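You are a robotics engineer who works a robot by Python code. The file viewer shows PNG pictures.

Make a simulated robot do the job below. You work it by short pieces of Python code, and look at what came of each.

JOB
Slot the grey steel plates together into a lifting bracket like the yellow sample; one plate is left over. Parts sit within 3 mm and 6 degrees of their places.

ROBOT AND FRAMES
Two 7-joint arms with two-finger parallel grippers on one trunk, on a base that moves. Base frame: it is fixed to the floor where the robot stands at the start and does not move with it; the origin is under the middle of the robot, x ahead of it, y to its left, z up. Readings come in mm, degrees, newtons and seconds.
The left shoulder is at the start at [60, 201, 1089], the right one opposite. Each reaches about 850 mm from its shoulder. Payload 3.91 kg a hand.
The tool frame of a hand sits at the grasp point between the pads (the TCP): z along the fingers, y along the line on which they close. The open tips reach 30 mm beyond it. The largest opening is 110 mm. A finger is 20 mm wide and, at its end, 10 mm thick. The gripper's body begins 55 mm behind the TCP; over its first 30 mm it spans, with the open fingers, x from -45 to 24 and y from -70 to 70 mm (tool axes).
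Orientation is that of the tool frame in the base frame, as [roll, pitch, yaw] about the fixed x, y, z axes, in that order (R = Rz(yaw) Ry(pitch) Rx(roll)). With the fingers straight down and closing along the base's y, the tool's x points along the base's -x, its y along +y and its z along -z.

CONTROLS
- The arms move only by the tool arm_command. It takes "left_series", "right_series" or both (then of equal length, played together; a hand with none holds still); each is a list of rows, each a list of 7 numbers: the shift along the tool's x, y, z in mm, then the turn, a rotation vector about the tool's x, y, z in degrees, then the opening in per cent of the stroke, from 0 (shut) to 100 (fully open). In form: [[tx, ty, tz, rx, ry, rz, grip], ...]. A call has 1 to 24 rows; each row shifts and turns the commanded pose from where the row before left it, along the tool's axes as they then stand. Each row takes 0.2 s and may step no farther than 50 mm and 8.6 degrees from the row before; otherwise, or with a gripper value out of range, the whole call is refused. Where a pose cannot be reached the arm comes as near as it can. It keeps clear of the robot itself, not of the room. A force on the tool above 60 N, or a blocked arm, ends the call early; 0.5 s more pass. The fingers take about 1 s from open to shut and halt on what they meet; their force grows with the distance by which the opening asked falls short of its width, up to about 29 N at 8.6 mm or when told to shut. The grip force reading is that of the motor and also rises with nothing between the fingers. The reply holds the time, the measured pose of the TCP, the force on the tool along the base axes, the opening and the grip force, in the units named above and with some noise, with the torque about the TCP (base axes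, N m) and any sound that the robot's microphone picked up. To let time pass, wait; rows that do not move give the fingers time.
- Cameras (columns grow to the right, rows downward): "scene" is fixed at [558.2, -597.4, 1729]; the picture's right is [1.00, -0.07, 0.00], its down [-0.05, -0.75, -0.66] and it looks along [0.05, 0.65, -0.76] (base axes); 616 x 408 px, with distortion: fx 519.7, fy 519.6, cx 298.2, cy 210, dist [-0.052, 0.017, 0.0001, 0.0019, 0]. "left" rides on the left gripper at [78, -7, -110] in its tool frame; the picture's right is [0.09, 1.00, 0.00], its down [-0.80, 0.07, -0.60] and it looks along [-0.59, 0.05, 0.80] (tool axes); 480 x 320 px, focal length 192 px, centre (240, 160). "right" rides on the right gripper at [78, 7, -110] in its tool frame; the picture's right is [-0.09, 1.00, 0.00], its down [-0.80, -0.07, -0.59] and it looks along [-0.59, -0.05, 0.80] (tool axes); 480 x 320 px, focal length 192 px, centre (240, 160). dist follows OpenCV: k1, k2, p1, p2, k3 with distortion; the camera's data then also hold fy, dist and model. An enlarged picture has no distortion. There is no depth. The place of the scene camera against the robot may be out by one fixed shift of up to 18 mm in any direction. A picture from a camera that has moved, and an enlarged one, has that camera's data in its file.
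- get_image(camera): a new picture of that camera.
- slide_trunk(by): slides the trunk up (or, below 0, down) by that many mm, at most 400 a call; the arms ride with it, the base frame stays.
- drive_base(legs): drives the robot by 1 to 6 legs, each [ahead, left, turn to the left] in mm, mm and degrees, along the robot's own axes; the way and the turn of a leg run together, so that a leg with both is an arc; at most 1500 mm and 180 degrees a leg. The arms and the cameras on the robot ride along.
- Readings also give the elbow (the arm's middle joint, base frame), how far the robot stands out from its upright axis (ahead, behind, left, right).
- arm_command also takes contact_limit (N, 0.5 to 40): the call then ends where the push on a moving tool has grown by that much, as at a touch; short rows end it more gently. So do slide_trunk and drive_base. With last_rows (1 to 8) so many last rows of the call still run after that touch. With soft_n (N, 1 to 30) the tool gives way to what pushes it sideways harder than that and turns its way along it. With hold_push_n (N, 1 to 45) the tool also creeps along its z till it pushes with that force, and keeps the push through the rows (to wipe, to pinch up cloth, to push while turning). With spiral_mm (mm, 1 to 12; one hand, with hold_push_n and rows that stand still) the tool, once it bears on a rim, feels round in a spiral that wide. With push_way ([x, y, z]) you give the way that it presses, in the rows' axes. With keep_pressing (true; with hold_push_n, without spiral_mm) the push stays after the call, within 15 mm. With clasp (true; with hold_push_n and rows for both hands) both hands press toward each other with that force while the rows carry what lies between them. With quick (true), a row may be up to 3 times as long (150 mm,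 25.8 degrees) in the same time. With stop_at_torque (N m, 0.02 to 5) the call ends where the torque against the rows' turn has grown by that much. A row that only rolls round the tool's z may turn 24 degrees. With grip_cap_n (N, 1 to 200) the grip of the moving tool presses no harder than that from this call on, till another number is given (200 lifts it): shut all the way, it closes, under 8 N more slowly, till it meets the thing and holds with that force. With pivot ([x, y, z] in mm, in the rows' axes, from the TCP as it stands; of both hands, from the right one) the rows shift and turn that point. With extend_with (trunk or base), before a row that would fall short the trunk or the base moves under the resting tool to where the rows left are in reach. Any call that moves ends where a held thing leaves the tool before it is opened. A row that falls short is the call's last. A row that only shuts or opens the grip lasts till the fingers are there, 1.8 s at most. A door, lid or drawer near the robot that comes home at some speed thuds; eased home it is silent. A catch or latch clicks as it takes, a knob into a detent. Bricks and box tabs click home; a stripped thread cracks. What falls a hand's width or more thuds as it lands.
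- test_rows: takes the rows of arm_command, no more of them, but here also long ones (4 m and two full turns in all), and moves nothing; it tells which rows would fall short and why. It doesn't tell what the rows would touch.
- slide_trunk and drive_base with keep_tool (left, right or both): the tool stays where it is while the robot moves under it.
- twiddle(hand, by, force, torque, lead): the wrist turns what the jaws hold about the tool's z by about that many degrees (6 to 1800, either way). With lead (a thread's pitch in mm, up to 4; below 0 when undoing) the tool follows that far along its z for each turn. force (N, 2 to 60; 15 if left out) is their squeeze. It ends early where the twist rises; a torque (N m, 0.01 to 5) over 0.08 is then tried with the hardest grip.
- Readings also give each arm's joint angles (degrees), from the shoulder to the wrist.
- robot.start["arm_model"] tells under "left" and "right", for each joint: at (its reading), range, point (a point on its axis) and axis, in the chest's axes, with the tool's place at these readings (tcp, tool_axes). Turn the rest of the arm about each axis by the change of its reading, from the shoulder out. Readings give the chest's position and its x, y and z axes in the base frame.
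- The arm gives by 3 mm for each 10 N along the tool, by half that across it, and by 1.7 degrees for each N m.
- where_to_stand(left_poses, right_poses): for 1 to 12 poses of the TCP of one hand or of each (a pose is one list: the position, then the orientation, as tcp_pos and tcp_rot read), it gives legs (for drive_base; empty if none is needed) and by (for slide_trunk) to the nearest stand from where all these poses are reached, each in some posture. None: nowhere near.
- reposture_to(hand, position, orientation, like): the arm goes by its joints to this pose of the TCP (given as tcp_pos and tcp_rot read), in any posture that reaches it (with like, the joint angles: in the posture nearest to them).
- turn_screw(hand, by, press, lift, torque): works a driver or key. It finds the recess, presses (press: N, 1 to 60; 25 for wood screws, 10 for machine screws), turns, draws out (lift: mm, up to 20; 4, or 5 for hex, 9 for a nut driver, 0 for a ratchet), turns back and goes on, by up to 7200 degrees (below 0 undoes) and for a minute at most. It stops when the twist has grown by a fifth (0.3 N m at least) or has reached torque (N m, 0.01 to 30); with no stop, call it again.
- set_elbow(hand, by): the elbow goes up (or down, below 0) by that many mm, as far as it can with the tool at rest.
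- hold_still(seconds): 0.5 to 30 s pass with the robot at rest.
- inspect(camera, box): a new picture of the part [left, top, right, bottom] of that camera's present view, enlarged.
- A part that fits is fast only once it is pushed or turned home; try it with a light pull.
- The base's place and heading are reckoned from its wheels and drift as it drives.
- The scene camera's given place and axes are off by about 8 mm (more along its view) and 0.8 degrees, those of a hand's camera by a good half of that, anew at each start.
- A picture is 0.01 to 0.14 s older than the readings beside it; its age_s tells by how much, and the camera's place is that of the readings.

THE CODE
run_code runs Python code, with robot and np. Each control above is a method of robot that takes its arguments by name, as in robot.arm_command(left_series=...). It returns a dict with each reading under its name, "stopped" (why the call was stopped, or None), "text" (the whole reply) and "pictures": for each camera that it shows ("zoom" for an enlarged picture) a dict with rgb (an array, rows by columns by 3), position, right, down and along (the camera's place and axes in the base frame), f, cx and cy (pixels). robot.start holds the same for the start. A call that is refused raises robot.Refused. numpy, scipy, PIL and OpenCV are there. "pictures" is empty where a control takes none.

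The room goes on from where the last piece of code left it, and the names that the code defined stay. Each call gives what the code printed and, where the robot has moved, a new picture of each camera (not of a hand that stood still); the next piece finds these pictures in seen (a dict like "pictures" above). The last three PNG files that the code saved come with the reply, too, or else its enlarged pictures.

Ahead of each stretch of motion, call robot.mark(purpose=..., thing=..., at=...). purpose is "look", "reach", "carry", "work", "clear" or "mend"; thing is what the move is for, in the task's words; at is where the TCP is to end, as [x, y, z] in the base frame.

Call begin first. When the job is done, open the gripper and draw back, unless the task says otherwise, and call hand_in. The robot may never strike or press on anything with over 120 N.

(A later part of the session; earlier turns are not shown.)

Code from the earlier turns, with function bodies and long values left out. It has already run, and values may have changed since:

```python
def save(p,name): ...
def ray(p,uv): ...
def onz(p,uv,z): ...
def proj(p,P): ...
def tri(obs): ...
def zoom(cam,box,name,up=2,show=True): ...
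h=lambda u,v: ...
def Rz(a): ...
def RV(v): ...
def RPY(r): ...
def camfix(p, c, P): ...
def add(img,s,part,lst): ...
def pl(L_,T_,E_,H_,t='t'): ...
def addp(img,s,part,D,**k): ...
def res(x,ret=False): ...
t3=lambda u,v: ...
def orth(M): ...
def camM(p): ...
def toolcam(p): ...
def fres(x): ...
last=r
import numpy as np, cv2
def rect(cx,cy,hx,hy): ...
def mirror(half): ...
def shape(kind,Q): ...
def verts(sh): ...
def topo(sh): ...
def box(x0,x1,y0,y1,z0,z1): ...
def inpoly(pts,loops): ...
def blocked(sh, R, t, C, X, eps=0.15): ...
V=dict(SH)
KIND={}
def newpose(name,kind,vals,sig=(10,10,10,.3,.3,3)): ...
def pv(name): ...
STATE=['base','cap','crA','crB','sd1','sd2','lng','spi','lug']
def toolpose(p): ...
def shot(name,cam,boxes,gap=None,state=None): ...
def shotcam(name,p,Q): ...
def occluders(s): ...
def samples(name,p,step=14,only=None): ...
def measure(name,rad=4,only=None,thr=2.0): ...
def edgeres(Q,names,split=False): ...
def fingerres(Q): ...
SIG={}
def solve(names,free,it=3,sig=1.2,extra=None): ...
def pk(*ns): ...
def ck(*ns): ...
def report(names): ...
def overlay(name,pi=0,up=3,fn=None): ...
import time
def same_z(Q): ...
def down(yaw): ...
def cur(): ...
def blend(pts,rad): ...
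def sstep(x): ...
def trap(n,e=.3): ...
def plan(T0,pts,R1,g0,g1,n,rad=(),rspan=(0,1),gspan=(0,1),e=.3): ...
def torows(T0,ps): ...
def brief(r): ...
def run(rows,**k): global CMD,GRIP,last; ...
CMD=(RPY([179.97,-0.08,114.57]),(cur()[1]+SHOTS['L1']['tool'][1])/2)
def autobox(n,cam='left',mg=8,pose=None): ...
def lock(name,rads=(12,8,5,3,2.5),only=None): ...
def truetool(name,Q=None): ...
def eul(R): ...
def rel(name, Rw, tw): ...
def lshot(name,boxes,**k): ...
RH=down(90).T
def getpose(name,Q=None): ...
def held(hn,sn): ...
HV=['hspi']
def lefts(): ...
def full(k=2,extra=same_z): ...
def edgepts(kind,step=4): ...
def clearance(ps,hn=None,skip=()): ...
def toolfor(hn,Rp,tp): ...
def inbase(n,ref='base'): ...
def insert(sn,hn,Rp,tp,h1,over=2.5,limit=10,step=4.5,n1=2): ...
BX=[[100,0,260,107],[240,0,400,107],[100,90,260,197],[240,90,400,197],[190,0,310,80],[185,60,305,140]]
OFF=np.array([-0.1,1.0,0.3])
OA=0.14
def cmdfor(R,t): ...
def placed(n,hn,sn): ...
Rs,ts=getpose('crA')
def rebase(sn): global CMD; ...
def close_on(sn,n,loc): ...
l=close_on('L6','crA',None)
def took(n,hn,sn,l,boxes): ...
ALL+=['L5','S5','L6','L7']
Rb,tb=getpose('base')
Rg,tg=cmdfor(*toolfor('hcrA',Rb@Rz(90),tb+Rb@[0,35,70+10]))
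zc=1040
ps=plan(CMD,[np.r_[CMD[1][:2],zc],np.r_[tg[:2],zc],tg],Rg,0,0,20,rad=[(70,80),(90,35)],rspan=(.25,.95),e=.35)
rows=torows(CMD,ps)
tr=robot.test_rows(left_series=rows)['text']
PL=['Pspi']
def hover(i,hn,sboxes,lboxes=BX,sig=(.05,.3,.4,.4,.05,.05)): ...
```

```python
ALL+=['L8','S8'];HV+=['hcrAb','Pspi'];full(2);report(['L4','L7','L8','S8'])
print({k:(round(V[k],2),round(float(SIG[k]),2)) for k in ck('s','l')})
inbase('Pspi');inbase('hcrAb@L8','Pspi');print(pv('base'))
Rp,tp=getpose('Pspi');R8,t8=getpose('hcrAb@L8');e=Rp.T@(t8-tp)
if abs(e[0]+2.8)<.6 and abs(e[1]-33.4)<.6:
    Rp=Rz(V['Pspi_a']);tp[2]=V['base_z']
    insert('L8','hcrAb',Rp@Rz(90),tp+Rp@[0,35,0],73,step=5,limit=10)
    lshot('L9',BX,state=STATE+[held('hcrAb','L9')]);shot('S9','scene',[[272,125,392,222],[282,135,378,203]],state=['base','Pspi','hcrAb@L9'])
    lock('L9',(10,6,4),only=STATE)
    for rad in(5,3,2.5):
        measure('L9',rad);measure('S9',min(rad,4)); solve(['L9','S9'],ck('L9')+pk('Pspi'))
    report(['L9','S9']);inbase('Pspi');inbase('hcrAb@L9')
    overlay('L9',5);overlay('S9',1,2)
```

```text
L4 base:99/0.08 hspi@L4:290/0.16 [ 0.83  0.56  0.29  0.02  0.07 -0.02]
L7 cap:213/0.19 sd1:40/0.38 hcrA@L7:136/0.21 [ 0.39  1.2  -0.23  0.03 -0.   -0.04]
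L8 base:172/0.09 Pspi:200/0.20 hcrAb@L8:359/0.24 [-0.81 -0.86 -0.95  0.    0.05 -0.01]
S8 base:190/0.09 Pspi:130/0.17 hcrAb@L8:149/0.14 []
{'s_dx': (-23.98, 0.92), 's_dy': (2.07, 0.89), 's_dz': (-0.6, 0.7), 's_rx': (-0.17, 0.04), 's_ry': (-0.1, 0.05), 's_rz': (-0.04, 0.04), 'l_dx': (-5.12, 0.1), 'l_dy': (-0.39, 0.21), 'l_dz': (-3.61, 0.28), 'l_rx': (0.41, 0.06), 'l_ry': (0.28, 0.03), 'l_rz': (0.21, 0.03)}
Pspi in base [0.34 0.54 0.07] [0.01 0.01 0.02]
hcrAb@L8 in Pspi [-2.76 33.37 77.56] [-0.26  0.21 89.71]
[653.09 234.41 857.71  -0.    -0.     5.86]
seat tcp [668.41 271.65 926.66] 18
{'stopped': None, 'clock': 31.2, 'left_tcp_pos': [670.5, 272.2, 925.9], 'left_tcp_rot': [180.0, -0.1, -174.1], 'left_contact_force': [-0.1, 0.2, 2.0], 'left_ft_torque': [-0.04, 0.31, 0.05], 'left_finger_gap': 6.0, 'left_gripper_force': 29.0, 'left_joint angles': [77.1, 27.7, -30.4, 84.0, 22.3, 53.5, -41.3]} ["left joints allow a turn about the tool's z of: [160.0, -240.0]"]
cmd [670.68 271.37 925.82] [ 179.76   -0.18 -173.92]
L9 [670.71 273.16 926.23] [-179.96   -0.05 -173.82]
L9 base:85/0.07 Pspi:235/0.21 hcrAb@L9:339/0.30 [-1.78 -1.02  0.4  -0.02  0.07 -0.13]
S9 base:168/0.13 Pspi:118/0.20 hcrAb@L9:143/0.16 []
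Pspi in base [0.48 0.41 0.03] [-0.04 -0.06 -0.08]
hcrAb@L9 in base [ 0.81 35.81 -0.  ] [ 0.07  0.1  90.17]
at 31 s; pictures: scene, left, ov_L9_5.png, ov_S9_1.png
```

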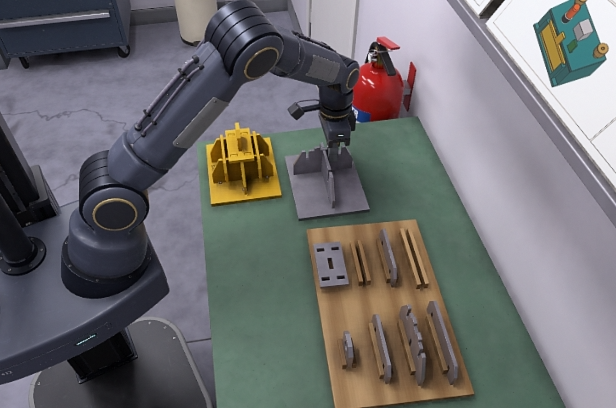

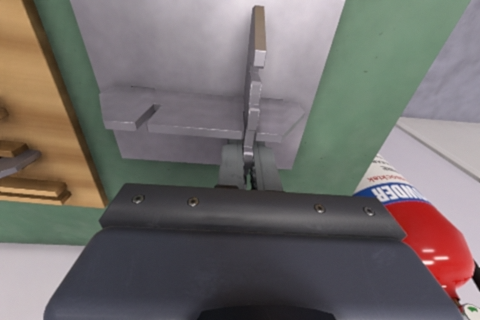

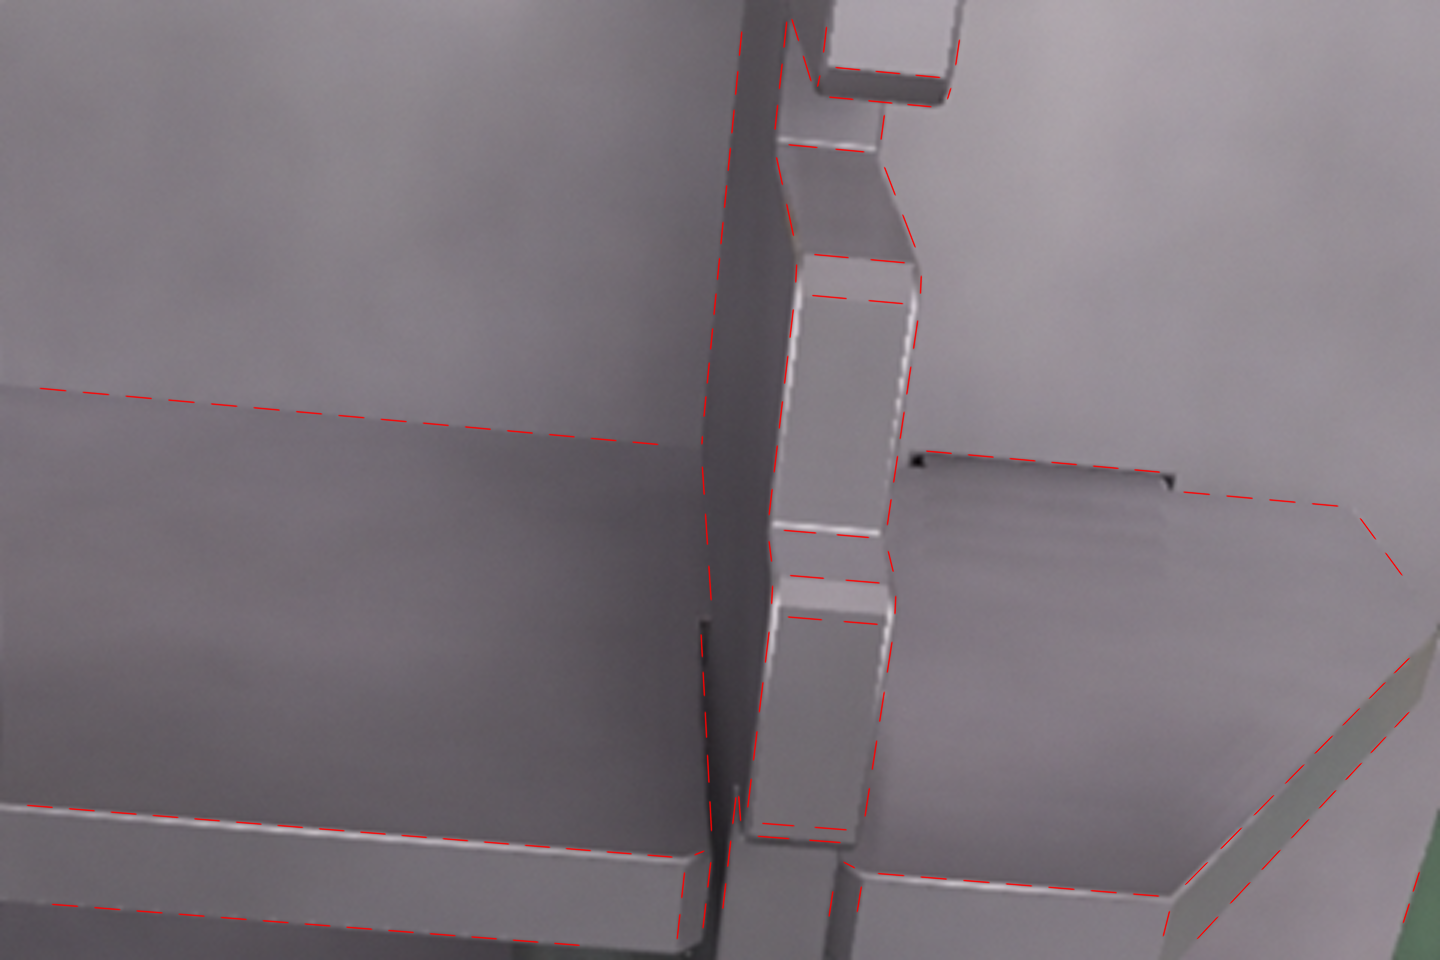

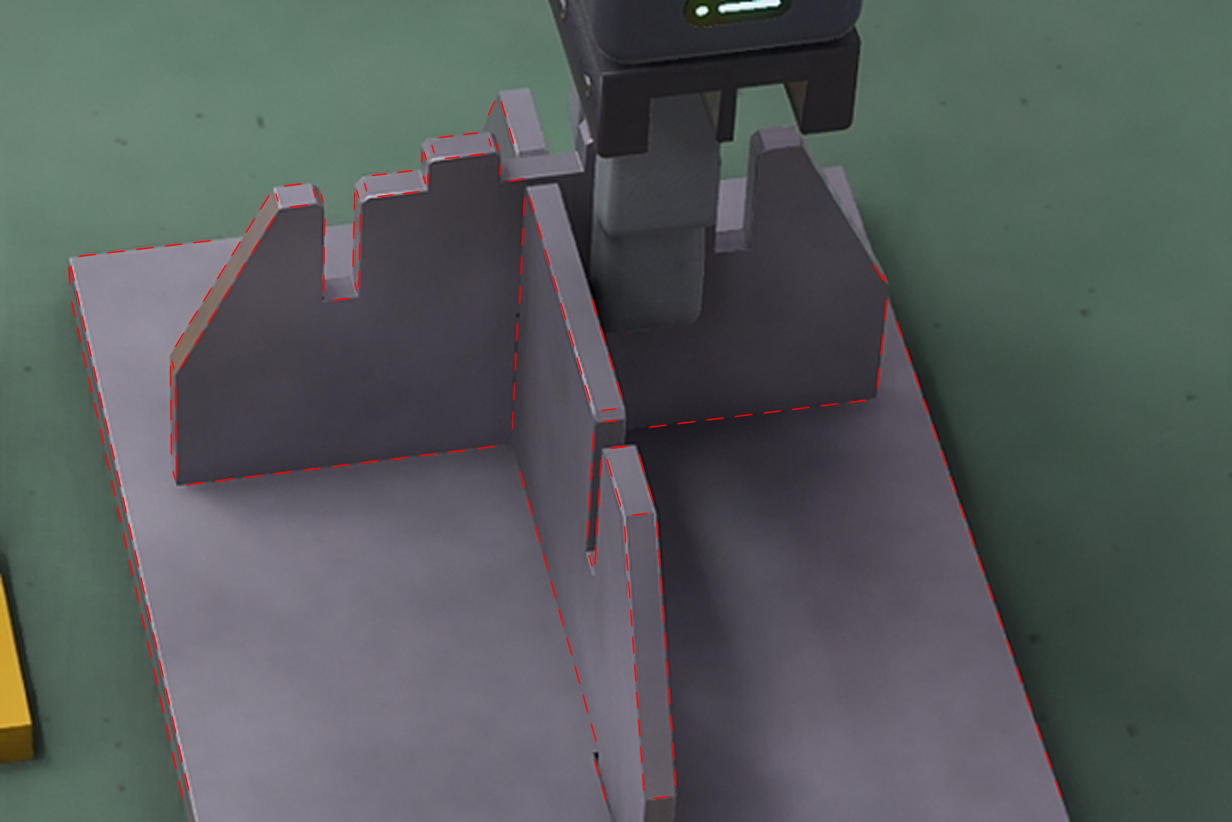

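```python
placed('PcrA','hcrAb','L9');PL.append('PcrA')
robot.mark(purpose='clear',thing='first grey cross plate',at=[float(x) for x in CMD[1]+[0,0,55]])
run([[0,0,0,0,0,0,22]])
Rs,ts=getpose('crB');Rg,tg=cmdfor(down(V['crB_a']+90),ts+Rs@[0,-19,68.5])
zc=1015
ps=plan(CMD,[np.r_[CMD[1][:2],zc],np.r_[tg[:2],zc],tg],Rg,22,18,23,rad=[(50,100),(100,50)],rspan=(.22,.85),gspan=(.85,1),e=.35)
clearance(ps);rows=torows(CMD,ps);print(np.abs(np.array(rows)).max(0));tr=robot.test_rows(left_series=rows)['text'];print(tr)
RB=[[30,0,240,140],[260,0,470,140],[190,0,310,80],[185,60,305,140]]
def arrive(i,n,boxes=RB):
    L_=f'L{i}';lshot(L_,boxes);lock(L_,(10,6,4,2.5));solve([L_],ck(L_));report([L_]);Rs,ts=getpose(n)
    R,t=truetool(L_);print('true-cmd',t-CMD[1],eul(R),'part in tool',RH.T@R.T@(ts-t),eul(RH.T@R.T@Rs))
if tr.startswith('every'):
    robot.mark(purpose='reach',thing='second grey cross plate',at=[float(x) for x in tg])
    run(rows);arrive(10,'crB');overlay('L10',0);overlay('L10',3)
```

```text
{'stopped': None, 'clock': 32.2, 'left_tcp_pos': [669.5, 272.9, 924.1], 'left_tcp_rot': [179.9, -0.2, -174.0], 'left_contact_force': [0.1, 0.1, 0.7], 'left_ft_torque': [0.0, 0.03, -0.02], 'left_finger_gap': 24.0, 'left_gripper_force': 0.1, 'left_joint angles': [77.0, 27.8, -30.4, 84.1, 22.2, 53.3, -41.2]} ["left joints allow a turn about the tool's z of: [160.0, -240.0]"]
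cmd [670.68 271.37 925.82] [ 179.76   -0.18 -173.92]
Pspi:8 Pspi:8 Pspi:8 PcrA:15 PcrA:34 PcrA:52 Pspi:58 Pspi:60 Pspi:65 Pspi:82 sd1:76 sd1:75 sd1:75 crB:73 crB:54 crB:47 crB:43 crB:34 crB:16 crB:9 crB:8 crB:8 crB:7
[33.53 35.03 22.45  0.    0.03  7.27 22.  ]
every row is in reach
{'stopped': None, 'clock': 37.3, 'left_tcp_pos': [761.9, -211.8, 926.5], 'left_tcp_rot': [179.7, -0.1, 92.5], 'left_contact_force': [0.6, 0.8, -0.4], 'left_ft_torque': [-0.04, -0.02, 0.0], 'left_finger_gap': 20.0, 'left_gripper_force': 0.1, 'left_joint angles': [33.3, 42.2, -8.0, 64.1, -11.8, 61.3, -56.2]} ["left joints allow a turn about the tool's z of: [130.0, -260.0]"]
cmd [ 762.55 -213.13  928.5 ] [-180.     -0.     92.54]
L10 [ 761.54 -212.02  928.26] [179.63  -0.14  92.53]
L10 sd2:45/0.28 lug:37/0.21 crB:137/0.29 lng:49/0.33 [ 0.96 -0.08 -0.11 -0.03 -0.05 -0.01]
true-cmd [-0.06  1.03 -0.35] [179.58  -0.1   92.53] part in tool [ -0.55  18.85 -67.88] [-0.1   0.38  0.15]
at 37 s; pictures: scene, left, ov_L10_0.png, ov_L10_3.png
```

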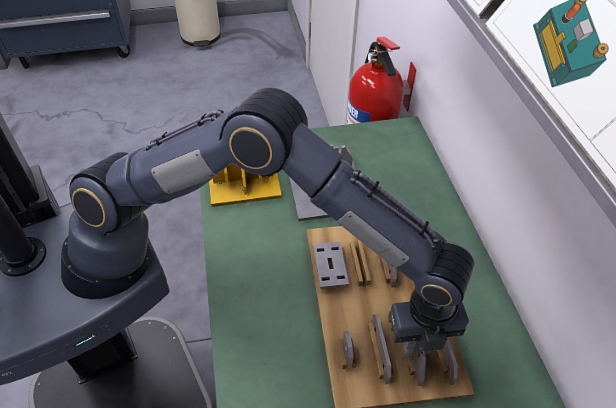

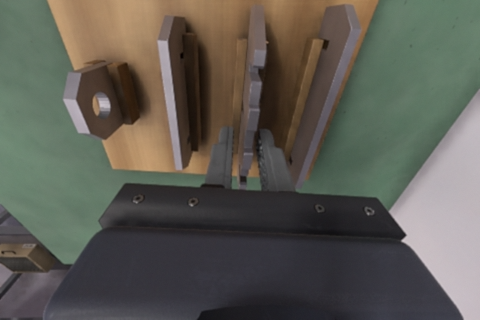

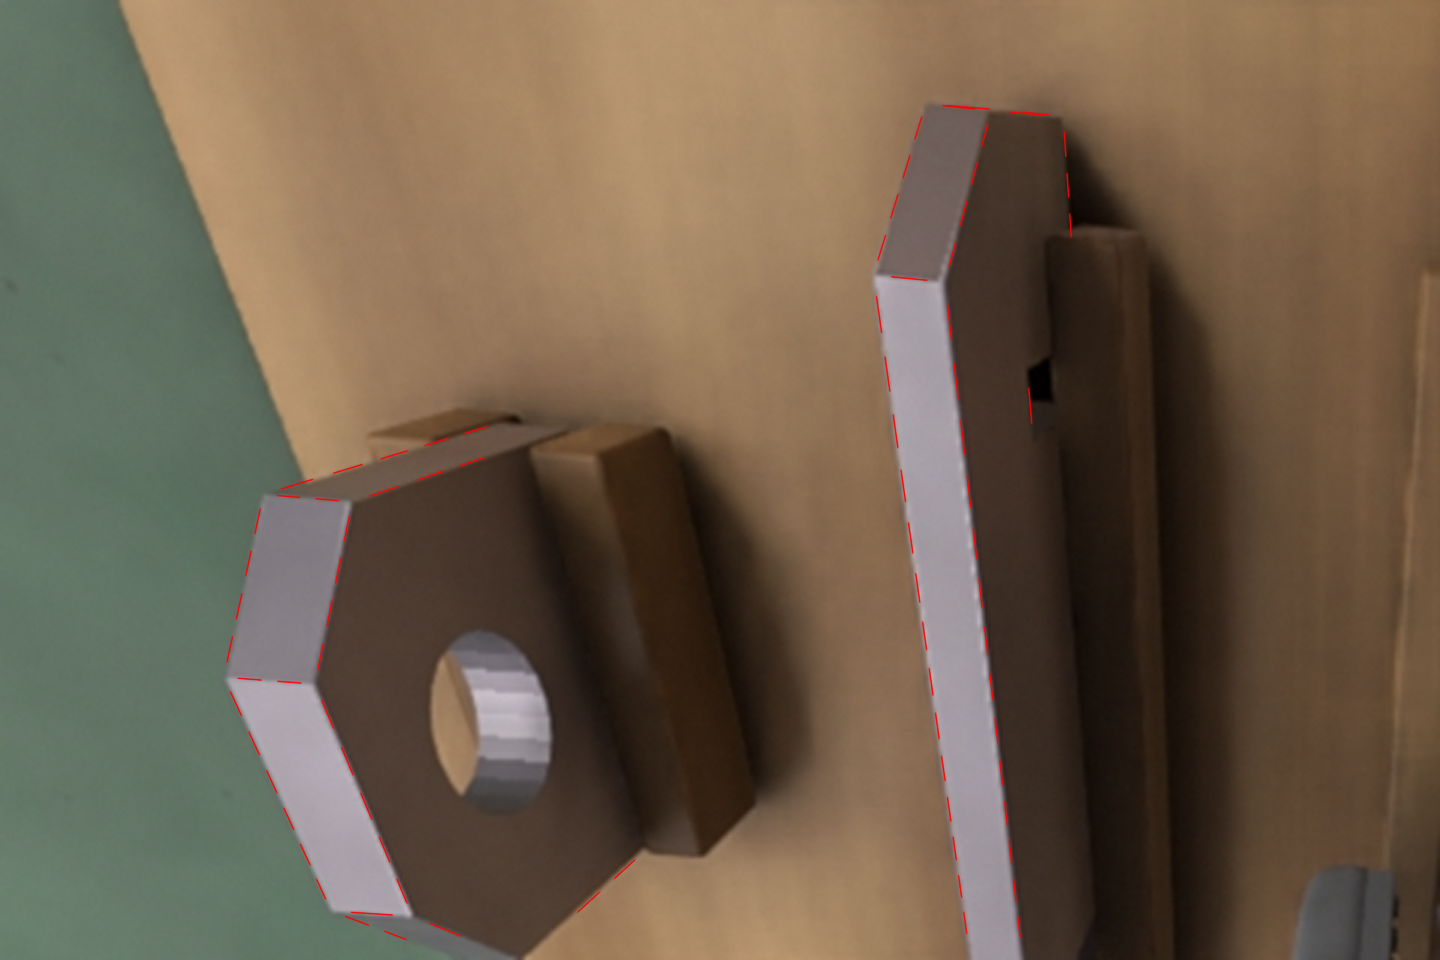

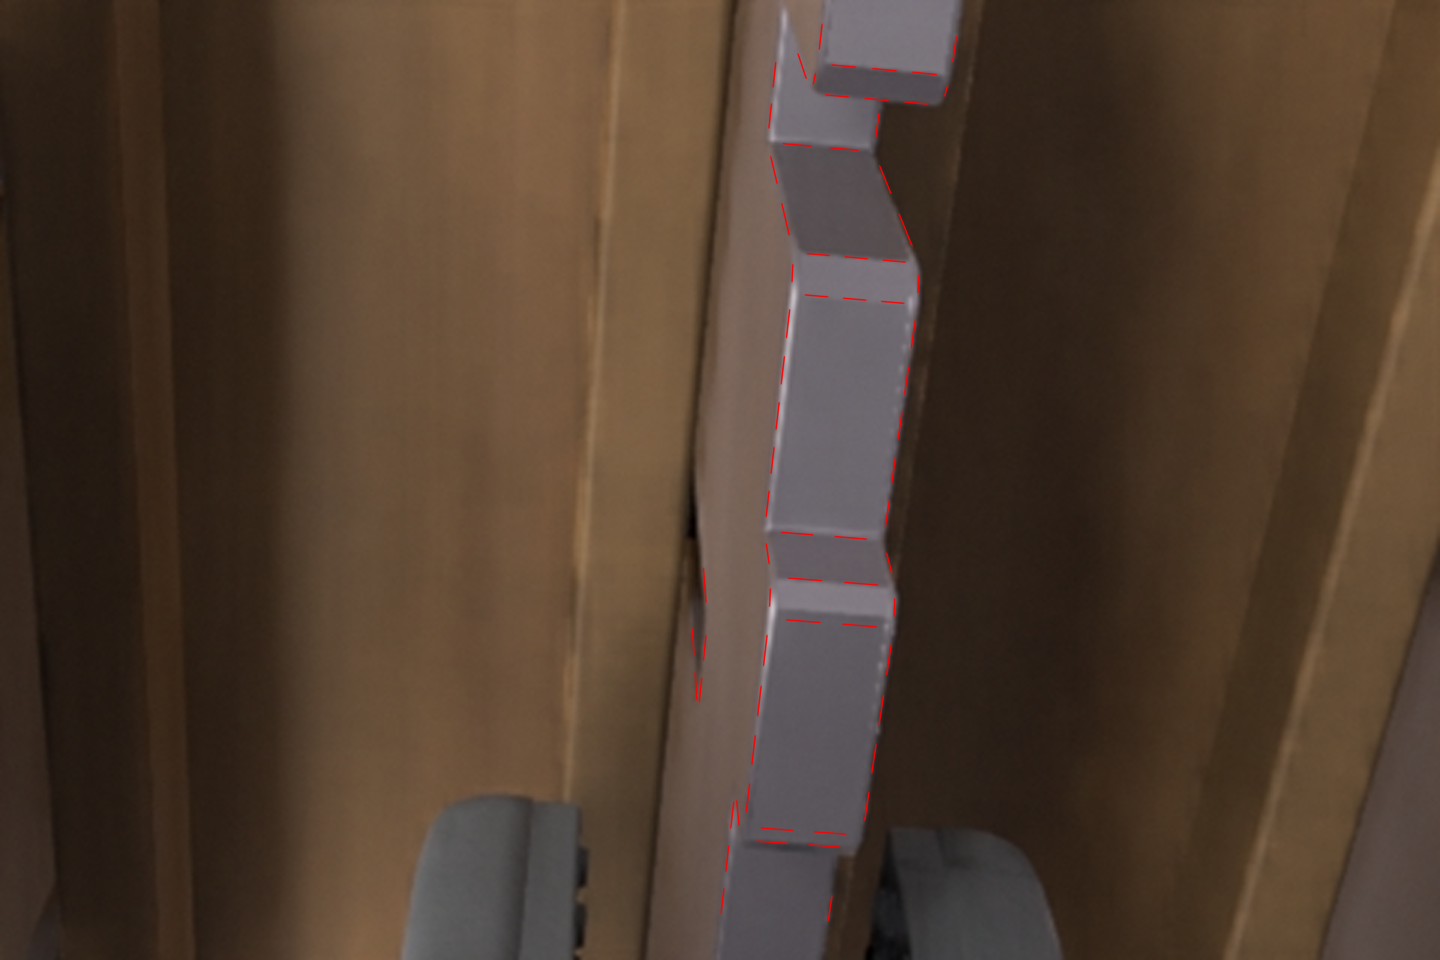

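```python
def shut(sn,n):
    Rs,ts=getpose(n); l=Rs.T@(truetool(sn)[1]-ts); l[0]=0; run([[0,0,0,0,0,0,0]]); return l
l=shut('L10','crB')
took('crB','hcrB','L11',l,RB)
assert 4.5<last['left_finger_gap']<7
rebase('L11')
Rp,tp=getpose('Pspi');Rp=Rz(V['Pspi_a'])
Rg,tg=cmdfor(*toolfor('hcrB',Rp@Rz(90),tp+Rp@[0,-35,70+9]));tg=tg+[2,.8,1.8]
zc=1045
ps=plan(CMD,[np.r_[CMD[1][:2],zc],np.r_[tg[:2],zc],tg],Rg,0,0,22,rad=[(70,100),(90,38)],rspan=(.25,.92),e=.35)
clearance(ps,'hcrB');rows=torows(CMD,ps);print(np.abs(np.array(rows)).max(0),tg);tr=robot.test_rows(left_series=rows)['text'];print(tr)
if tr.startswith('every'):
    robot.mark(purpose='carry',thing='second grey cross plate',at=[float(x) for x in tg-[0,0,80]])
    run(rows)
    hover(12,'hcrB',[[272,125,392,222],[282,128,378,196]])
    overlay('L12',4);overlay('L12',5);overlay('S12',1,2)
```

```text
{'stopped': None, 'clock': 38.3, 'left_tcp_pos': [761.4, -211.5, 926.9], 'left_tcp_rot': [179.8, 0.0, 92.6], 'left_contact_force': [0.2, -0.3, 0.7], 'left_ft_torque': [-0.11, 0.06, -0.03], 'left_finger_gap': 5.9, 'left_gripper_force': 29.1, 'left_joint angles': [33.5, 42.1, -7.9, 64.3, -11.6, 61.3, -56.4]} ["left joints allow a turn about the tool's z of: [130.0, -260.0]"]
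cmd [ 762.55 -213.13  928.5 ] [-180.     -0.     92.54]
L11 [ 760.73 -211.74  928.07] [179.69   0.24  92.59]
L11 sd2:45/0.19 lug:37/0.16 lng:48/0.34 hcrB@L11:134/0.26 [ 1.36  0.11  0.45 -0.    0.05 -0.06]
hcrB [ -0.01  18.8  -68.02   0.15   0.01   0.03] [0.04 0.17 0.29 0.14 0.04 0.04]
hcrB@L11 in crB [-0.04  0.03  0.12] [-0.09 -0.21 -0.12]
HcrB:0 HcrB:0 HcrB:5 HcrB:26 HcrB:51 sd1:61 sd1:62 sd1:68 sd1:70 sd1:69 sd1:67 sd1:67 sd1:67 sd1:67 Pspi:61 Pspi:52 Pspi:48 Pspi:43 Pspi:35 Pspi:23 Pspi:14 Pspi:10
[32.03 25.15 24.87  0.01  0.02  7.76  0.  ] [ 677.68  201.71 1006.31]
every row is in reach
{'stopped': None, 'clock': 43.1, 'left_tcp_pos': [676.9, 202.5, 1006.5], 'left_tcp_rot': [179.9, 0.1, -174.2], 'left_contact_force': [-0.1, 1.2, -5.4], 'left_ft_torque': [0.0, -0.08, -0.02], 'left_finger_gap': 5.9, 'left_gripper_force': 28.9, 'left_joint angles': [62.5, 15.0, -33.3, 87.7, 10.9, 59.6, -26.1]} ["left joints allow a turn about the tool's z of: [150.0, -230.0]"]
cmd [ 677.68  201.71 1006.31] [ 179.99    0.15 -174.39]
L12 [ 675.55  202.07 1006.39] [ 179.84    0.27 -174.08]
L12 base:167/0.08 cap:25/0.53 Pspi:165/0.32 hcrBb@L12:359/0.33 PcrA:150/0.19 sd1:18/0.47 [-0.04 -1.66  1.   -0.15  0.06 -0.12]
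S12 base:152/0.17 Pspi:84/0.11 PcrA:79/0.09 hcrBb@L12:177/0.17 []
base [653.14 234.18 857.71  -0.    -0.     5.86]
hcrBb [  0.01  18.81 -68.07   0.16   0.05   0.  ] [ 0.02  0.02 -0.06  0.01  0.03 -0.02]
Pspi in base [0.28 0.39 0.53] [-0.01 -0.01 -0.02]
PcrA in base [ 0.7  35.7   0.39] [ 0.   -0.05 90.2 ]
hcrBb@L12 in base [  0.22 -35.83  81.54] [-0.04  0.02 89.94]
true-cmd [-2.18 -1.3   1.08] [ 179.98    0.2  -174.2 ]
at 43 s; pictures: scene, left, ov_L12_4.png, ov_L12_5.png, ov_S12_1.png
```

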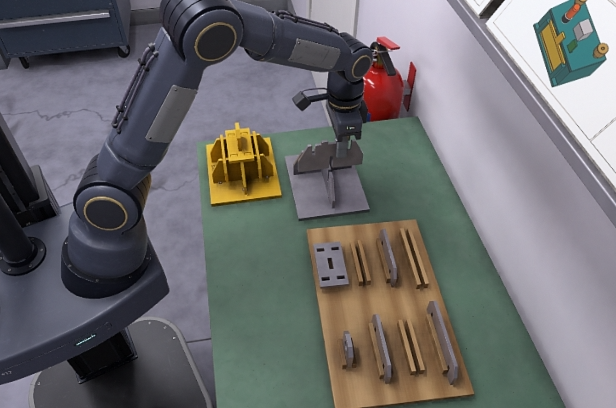

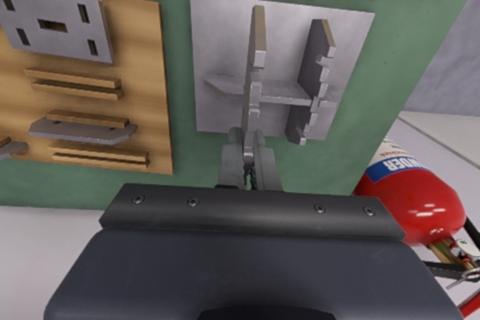

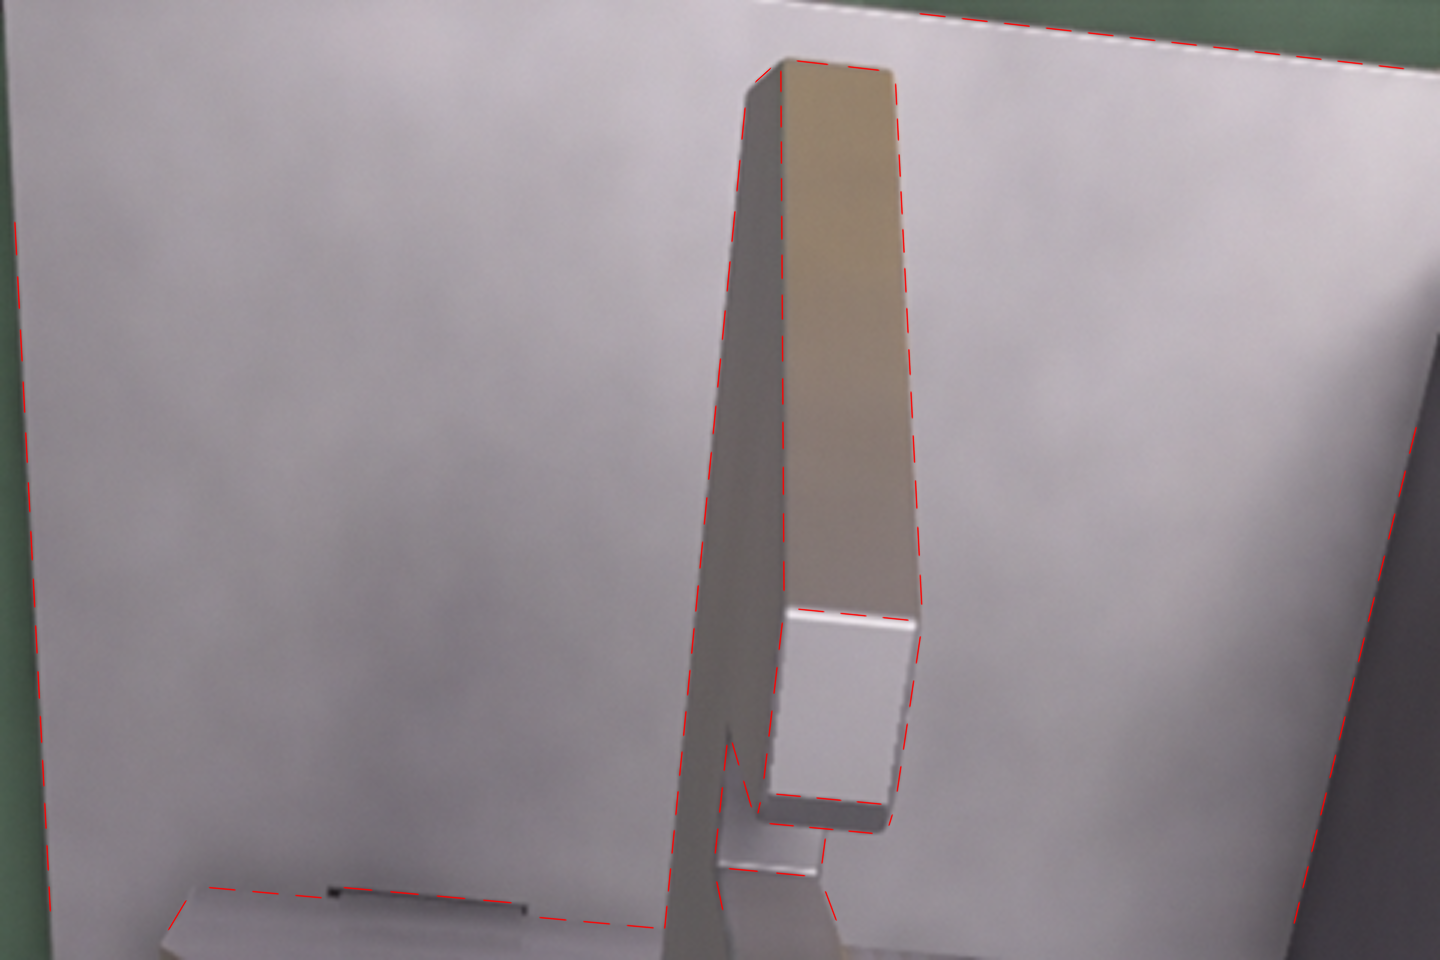

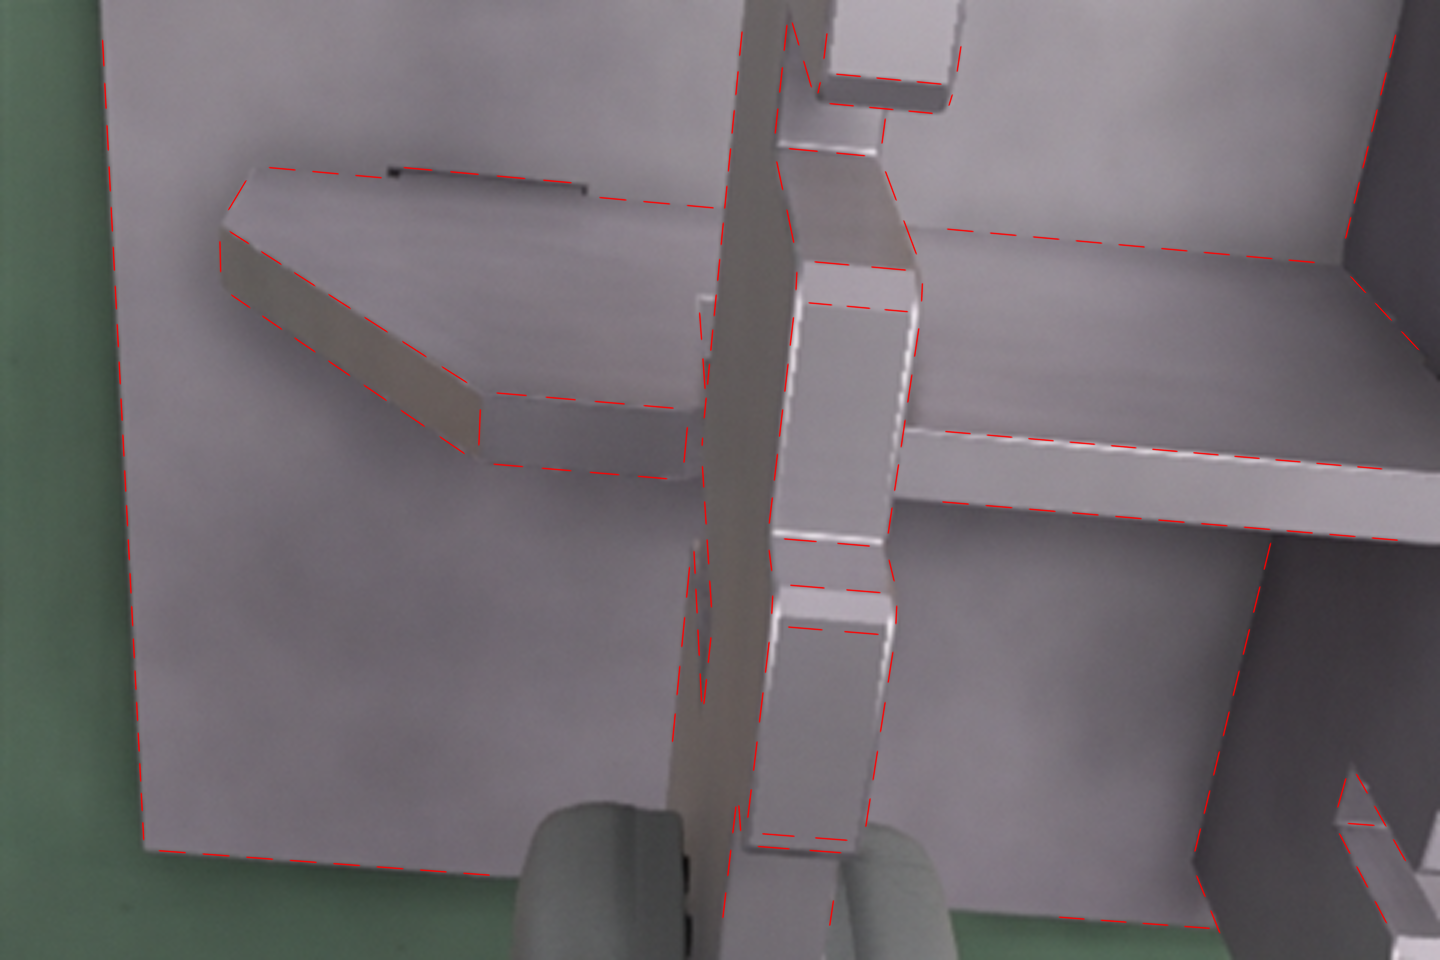

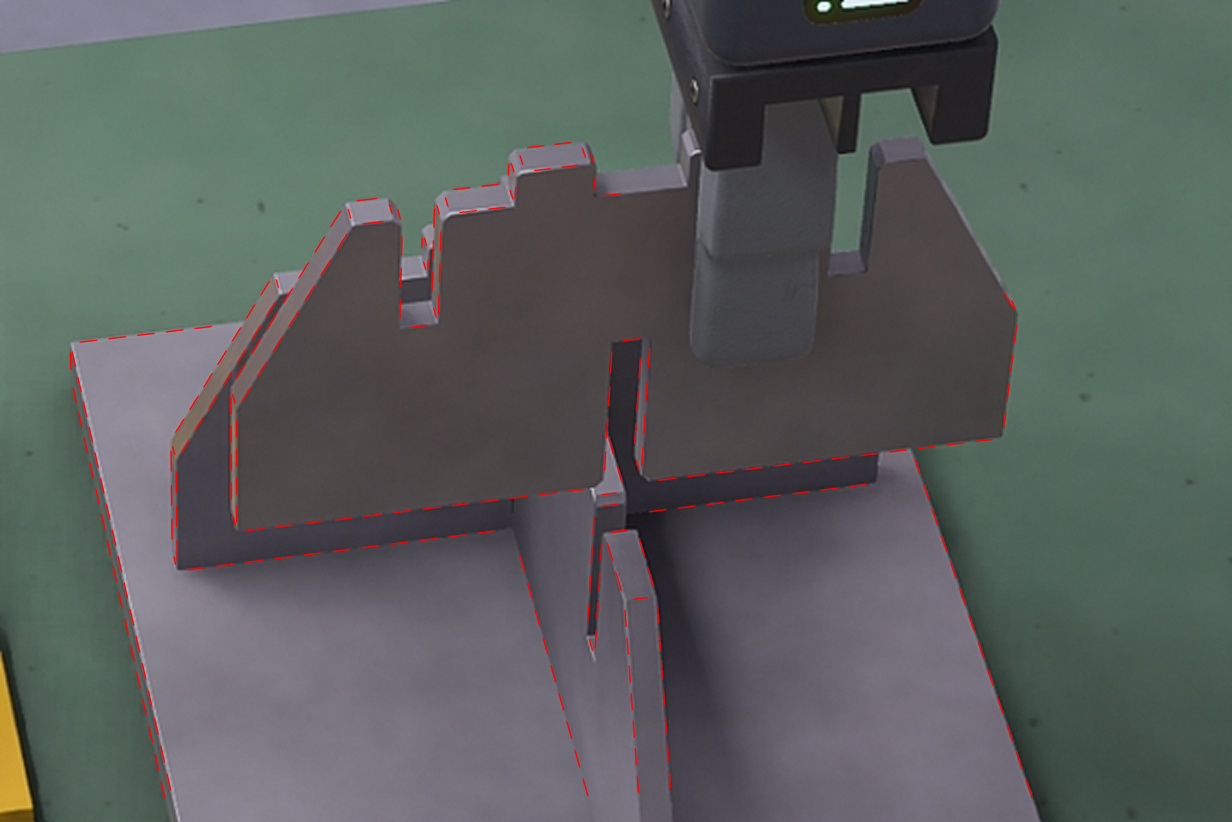

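```python
ALL+=['L9','S9','L10','L11','L12','S12'];HV+=['hcrBb','PcrA'];t0=time.time();full(2);print(time.time()-t0);report(ALL[-8:])
print({k:(round(V[k],2),round(float(SIG[k]),2)) for k in ck('s','l')})
inbase('Pspi');inbase('PcrA');inbase('hcrBb@L12','Pspi');print(pv('base'))
def seated(i,hn,sboxes=[[272,125,392,222],[282,135,378,203]]):
    L_,S_=f'L{i}',f'S{i}'
    lshot(L_,BX,state=STATE+[held(hn,L_)]);shot(S_,'scene',sboxes,state=['base']+PL+[hn+'@'+L_])
    lock(L_,(10,6,4),only=STATE)
    for rad in(5,3,2.5):
        measure(L_,rad);measure(S_,min(rad,4)); solve([L_,S_],ck(L_)+pk(*PL))
    report([L_,S_])
    for n in PL+[hn+'@'+L_]: inbase(n)
    print('true-cmd',truetool(L_)[1]-CMD[1])
    overlay(L_,5);overlay(S_,1,2)
Rp,tp=getpose('Pspi');R8,t8=getpose('hcrBb@L12');e=Rp.T@(t8-tp)
if abs(e[0])<.6 and abs(e[1]+36.2)<.6:
    Rp=Rz(V['Pspi_a']);tp[2]=V['base_z']
    insert('L12','hcrBb',Rp@Rz(90),tp+Rp@[0.1,-35.1,0],74,step=5,limit=10)
    seated(13,'hcrBb')
```

```text
10.487179279327393
L8 base:173/0.10 Pspi:201/0.24 hcrAb@L8:361/0.21 [-0.6  -0.69 -0.88  0.02  0.02 -0.02]
S8 base:190/0.09 Pspi:130/0.15 hcrAb@L8:150/0.13 []
L9 base:85/0.08 Pspi:234/0.22 hcrAb@L9:338/0.24 [-1.57 -0.74  0.42 -0.04  0.07 -0.12]
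S9 base:168/0.13 Pspi:118/0.19 hcrAb@L9:142/0.15 []
L10 sd2:45/0.13 lug:37/0.17 crB:136/0.30 lng:49/0.35 [ 0.74  0.09 -0.4  -0.05 -0.03  0.01]
L11 sd2:45/0.15 lug:37/0.17 lng:48/0.28 hcrB@L11:133/0.26 [ 1.06  0.21  0.15  0.01  0.02 -0.04]
L12 base:167/0.05 cap:26/0.11 Pspi:162/0.31 hcrBb@L12:359/0.28 PcrA:150/0.16 sd1:18/0.34 [ 0.09 -1.25  0.86 -0.12  0.04 -0.12]
S12 base:153/0.09 Pspi:84/0.13 PcrA:79/0.10 hcrBb@L12:177/0.14 []
{'s_dx': (-24.99, 0.73), 's_dy': (1.62, 0.72), 's_dz': (-0.49, 0.58), 's_rx': (-0.18, 0.04), 's_ry': (-0.05, 0.04), 's_rz': (-0.01, 0.04), 'l_dx': (-5.11, 0.08), 'l_dy': (-0.46, 0.18), 'l_dz': (-3.84, 0.22), 'l_rx': (0.41, 0.04), 'l_ry': (0.27, 0.03), 'l_rz': (0.25, 0.03)}
Pspi in base [0.35 0.43 0.19] [-0.02 -0.02 -0.02]
PcrA in base [ 0.76 35.76  0.1 ] [-0.02 -0.05 90.19]
hcrBb@L12 in Pspi [ -0.07 -36.34  81.23] [-0.05 -0.02 89.99]
[653.14 234.67 857.81  -0.    -0.     5.82]
seat tcp [675.8  202.06 925.8 ] 18
{'stopped': None, 'clock': 47.1, 'left_tcp_pos': [676.4, 203.5, 925.1], 'left_tcp_rot': [179.9, -0.1, -174.1], 'left_contact_force': [0.4, -2.8, 1.1], 'left_ft_torque': [-0.06, -0.35, 0.02], 'left_finger_gap': 5.9, 'left_gripper_force': 29.2, 'left_joint angles': [66.8, 24.0, -30.6, 90.8, 17.4, 49.0, -31.0]} ["left joints allow a turn about the tool's z of: [180.0, -230.0]"]
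cmd [677.84 202.95 922.36] [ 179.99    0.08 -174.38]
L13 [678.1  202.27 925.69] [ 179.93   -0.01 -173.98]
L13 base:80/0.03 Pspi:193/0.31 hcrBb@L13:333/0.42 PcrA:154/0.21 sd1:3/0.77 [-2.47  0.24  0.21 -0.   -0.04 -0.06]
S13 base:151/0.12 Pspi:63/0.19 PcrA:68/0.16 hcrBb@L13:142/0.17 []
Pspi in base [0.45 0.28 0.1 ] [-0.02 -0.12 -0.1 ]
PcrA in base [ 0.7  35.71  0.2 ] [-0.   -0.23 90.28]
hcrBb@L13 in base [  0.17 -34.23   0.14] [ 0.12 -0.03 90.12]
true-cmd [-2.21 -0.44  3.55]
at 47 s; pictures: scene, left, ov_L13_5.png, ov_S13_1.png
```

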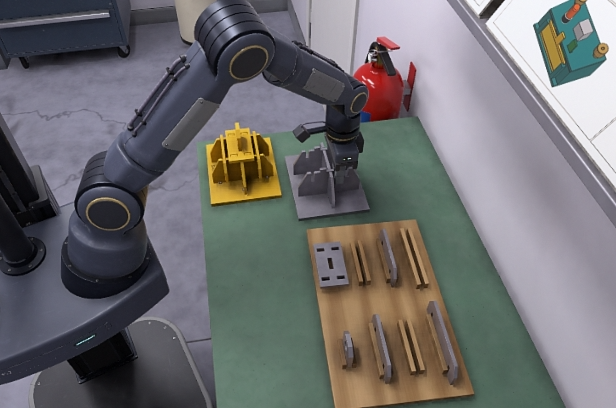

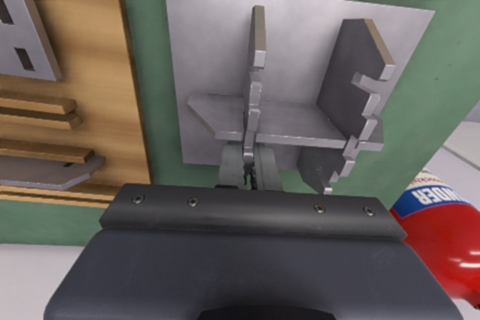

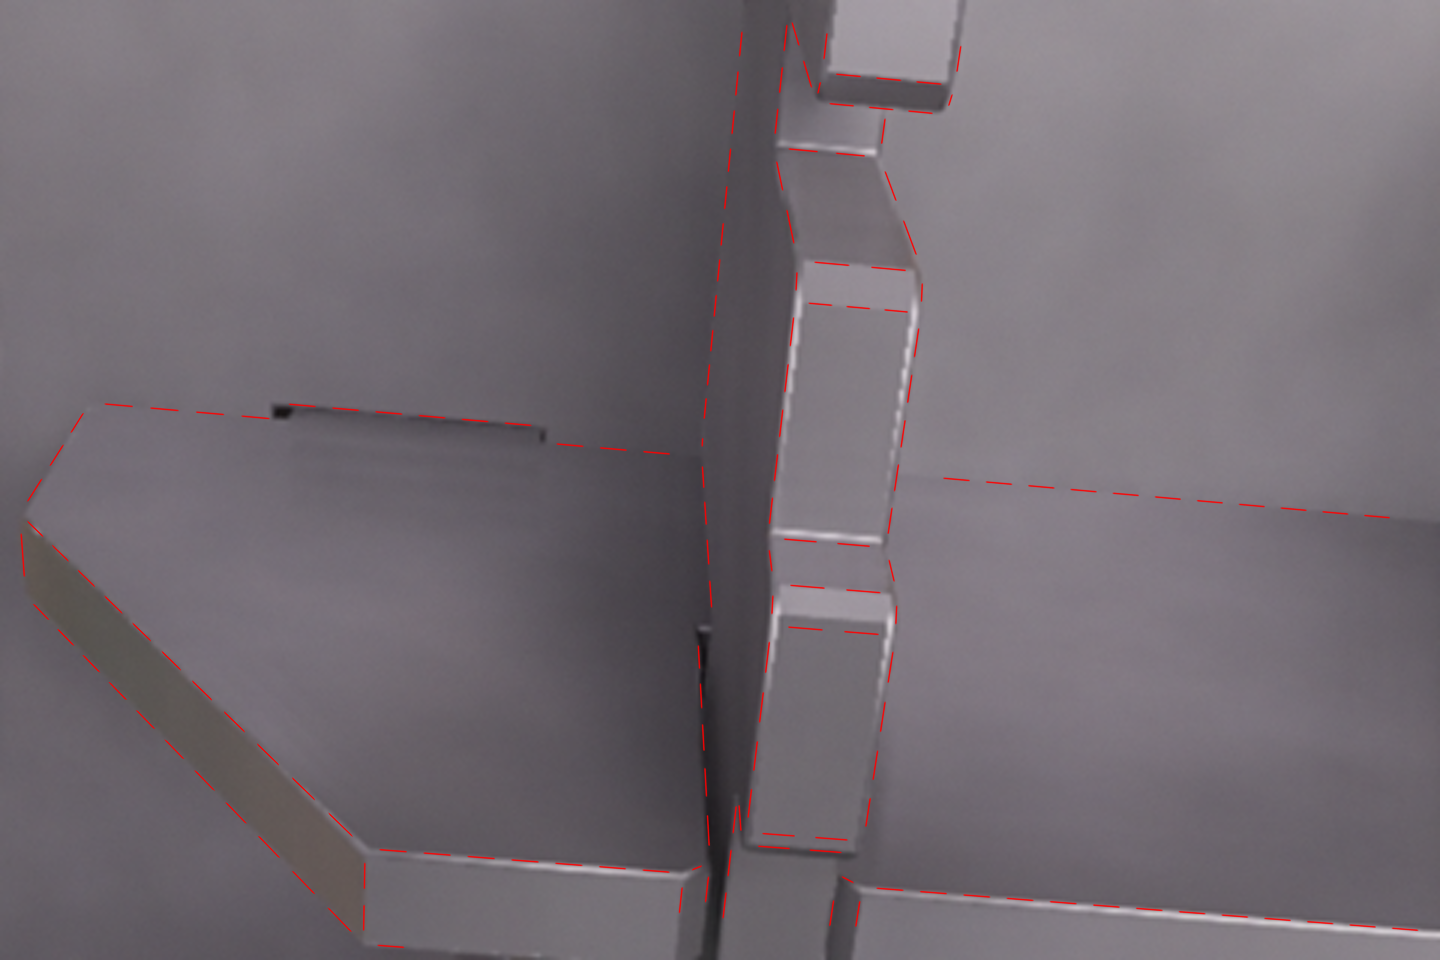

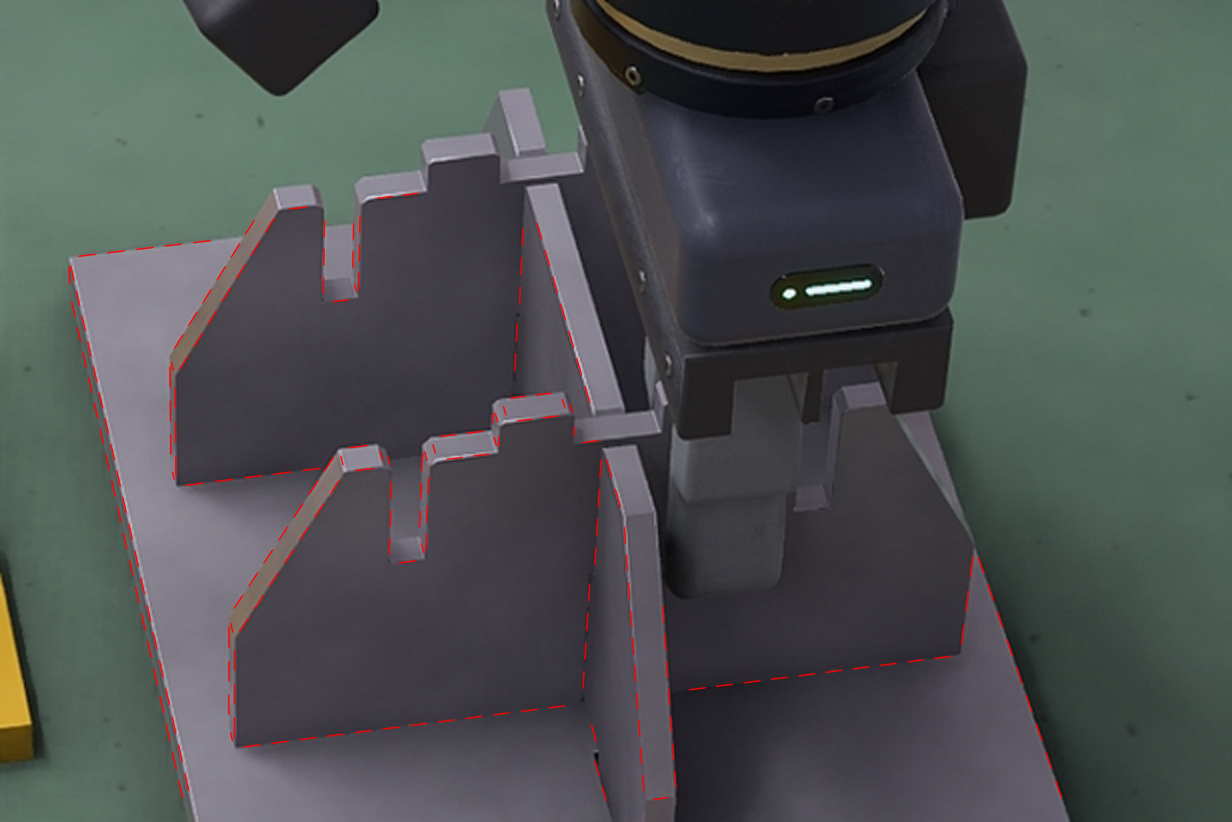

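```python
placed('PcrB','hcrBb','L13');PL.append('PcrB')
robot.mark(purpose='clear',thing='second grey cross plate',at=[float(x) for x in CMD[1]+[0,0,55]])
run([[0,0,0,0,0,0,22]])
Rs,ts=getpose('sd1');Rg,tg=cmdfor(down(V['sd1_a']+90),ts+Rs@[0,0,55])
zc=1010
ps=plan(CMD,[np.r_[CMD[1][:2],zc],np.r_[tg[:2],zc-10],tg],Rg,22,18,19,rad=[(45,80),(80,55)],rspan=(.22,.8),gspan=(.85,1),e=.35)
clearance(ps);rows=torows(CMD,ps);print(np.abs(np.array(rows)).max(0))
if np.abs(np.array(rows))[:,5].max()>8.5:
    ps=plan(CMD,[np.r_[CMD[1][:2],zc],np.r_[tg[:2],zc-10],tg],Rg,22,18,21,rad=[(45,80),(80,55)],rspan=(.2,.81),gspan=(.85,1),e=.22)
    clearance(ps);rows=torows(CMD,ps);print(np.abs(np.array(rows)).max(0))
tr=robot.test_rows(left_series=rows)['text'];print(tr)
for R,t,g in ps: print(t,round(eul(R)[2],1))
```

```text
{'stopped': None, 'clock': 48.6, 'left_tcp_pos': [676.2, 203.2, 926.7], 'left_tcp_rot': [179.9, -0.1, -174.2], 'left_contact_force': [-0.4, -0.4, 0.8], 'left_ft_torque': [0.03, -0.01, -0.01], 'left_finger_gap': 23.7, 'left_gripper_force': 0.0, 'left_joint angles': [66.6, 23.9, -30.8, 90.8, 17.1, 49.1, -30.8]} ["left joints allow a turn about the tool's z of: [160.0, -230.0]"]
cmd [677.84 202.95 922.36] [ 179.99    0.08 -174.38]
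Pspi:8 Pspi:8 Pspi:8 PcrB:9 PcrB:20 PcrB:34 PcrB:44 Pspi:58 Pspi:69 sd1:73 sd1:64 sd1:60 sd1:52 sd1:37 sd1:20 sd1:9 sd1:8 Hsd1:5 Hsd1:2
[23.41 21.17 20.24  0.01  0.01  9.85 22.  ]
Pspi:8 Pspi:8 Pspi:8 PcrB:9 PcrB:21 PcrB:33 PcrB:41 PcrB:51 Pspi:61 Pspi:71 sd1:74 sd1:66 sd1:62 sd1:58 sd1:50 sd1:38 sd1:22 sd1:9 sd1:8 Hsd1:5 Hsd1:2
[18.97 17.14 18.29  0.01  0.    8.34 22.  ]
every row is in reach
[677.84 202.95 925.67] -174.4
[677.84 202.95 935.24] -174.4
[677.84 202.95 949.97] -174.4
[677.88 202.84 968.17] -174.4
[680.   196.98 986.46] -176.9
[685.16 182.74 998.56] 176.6
[ 691.52  165.19 1004.36] 168.2
[ 698.15  146.88 1006.44] 159.9
[ 704.83  128.46 1006.39] 151.6
[ 711.5   110.04 1005.51] 143.2
[ 718.17   91.63 1004.62] 134.9
[ 724.84   73.22 1003.73] 126.5
[ 731.49   54.86 1002.08] 118.2
[738.02  36.83 998.11] 109.8
[744.16  19.88 990.57] 101.5
[749.22   5.92 977.96] 94.9
[752.13  -2.11 960.5 ] 92.5
[752.77  -3.88 942.46] 92.5
[752.77  -3.88 927.73] 92.5
[752.77  -3.88 918.16] 92.5
[752.77  -3.88 914.84] 92.5
at 49 s; pictures: scene, left
```

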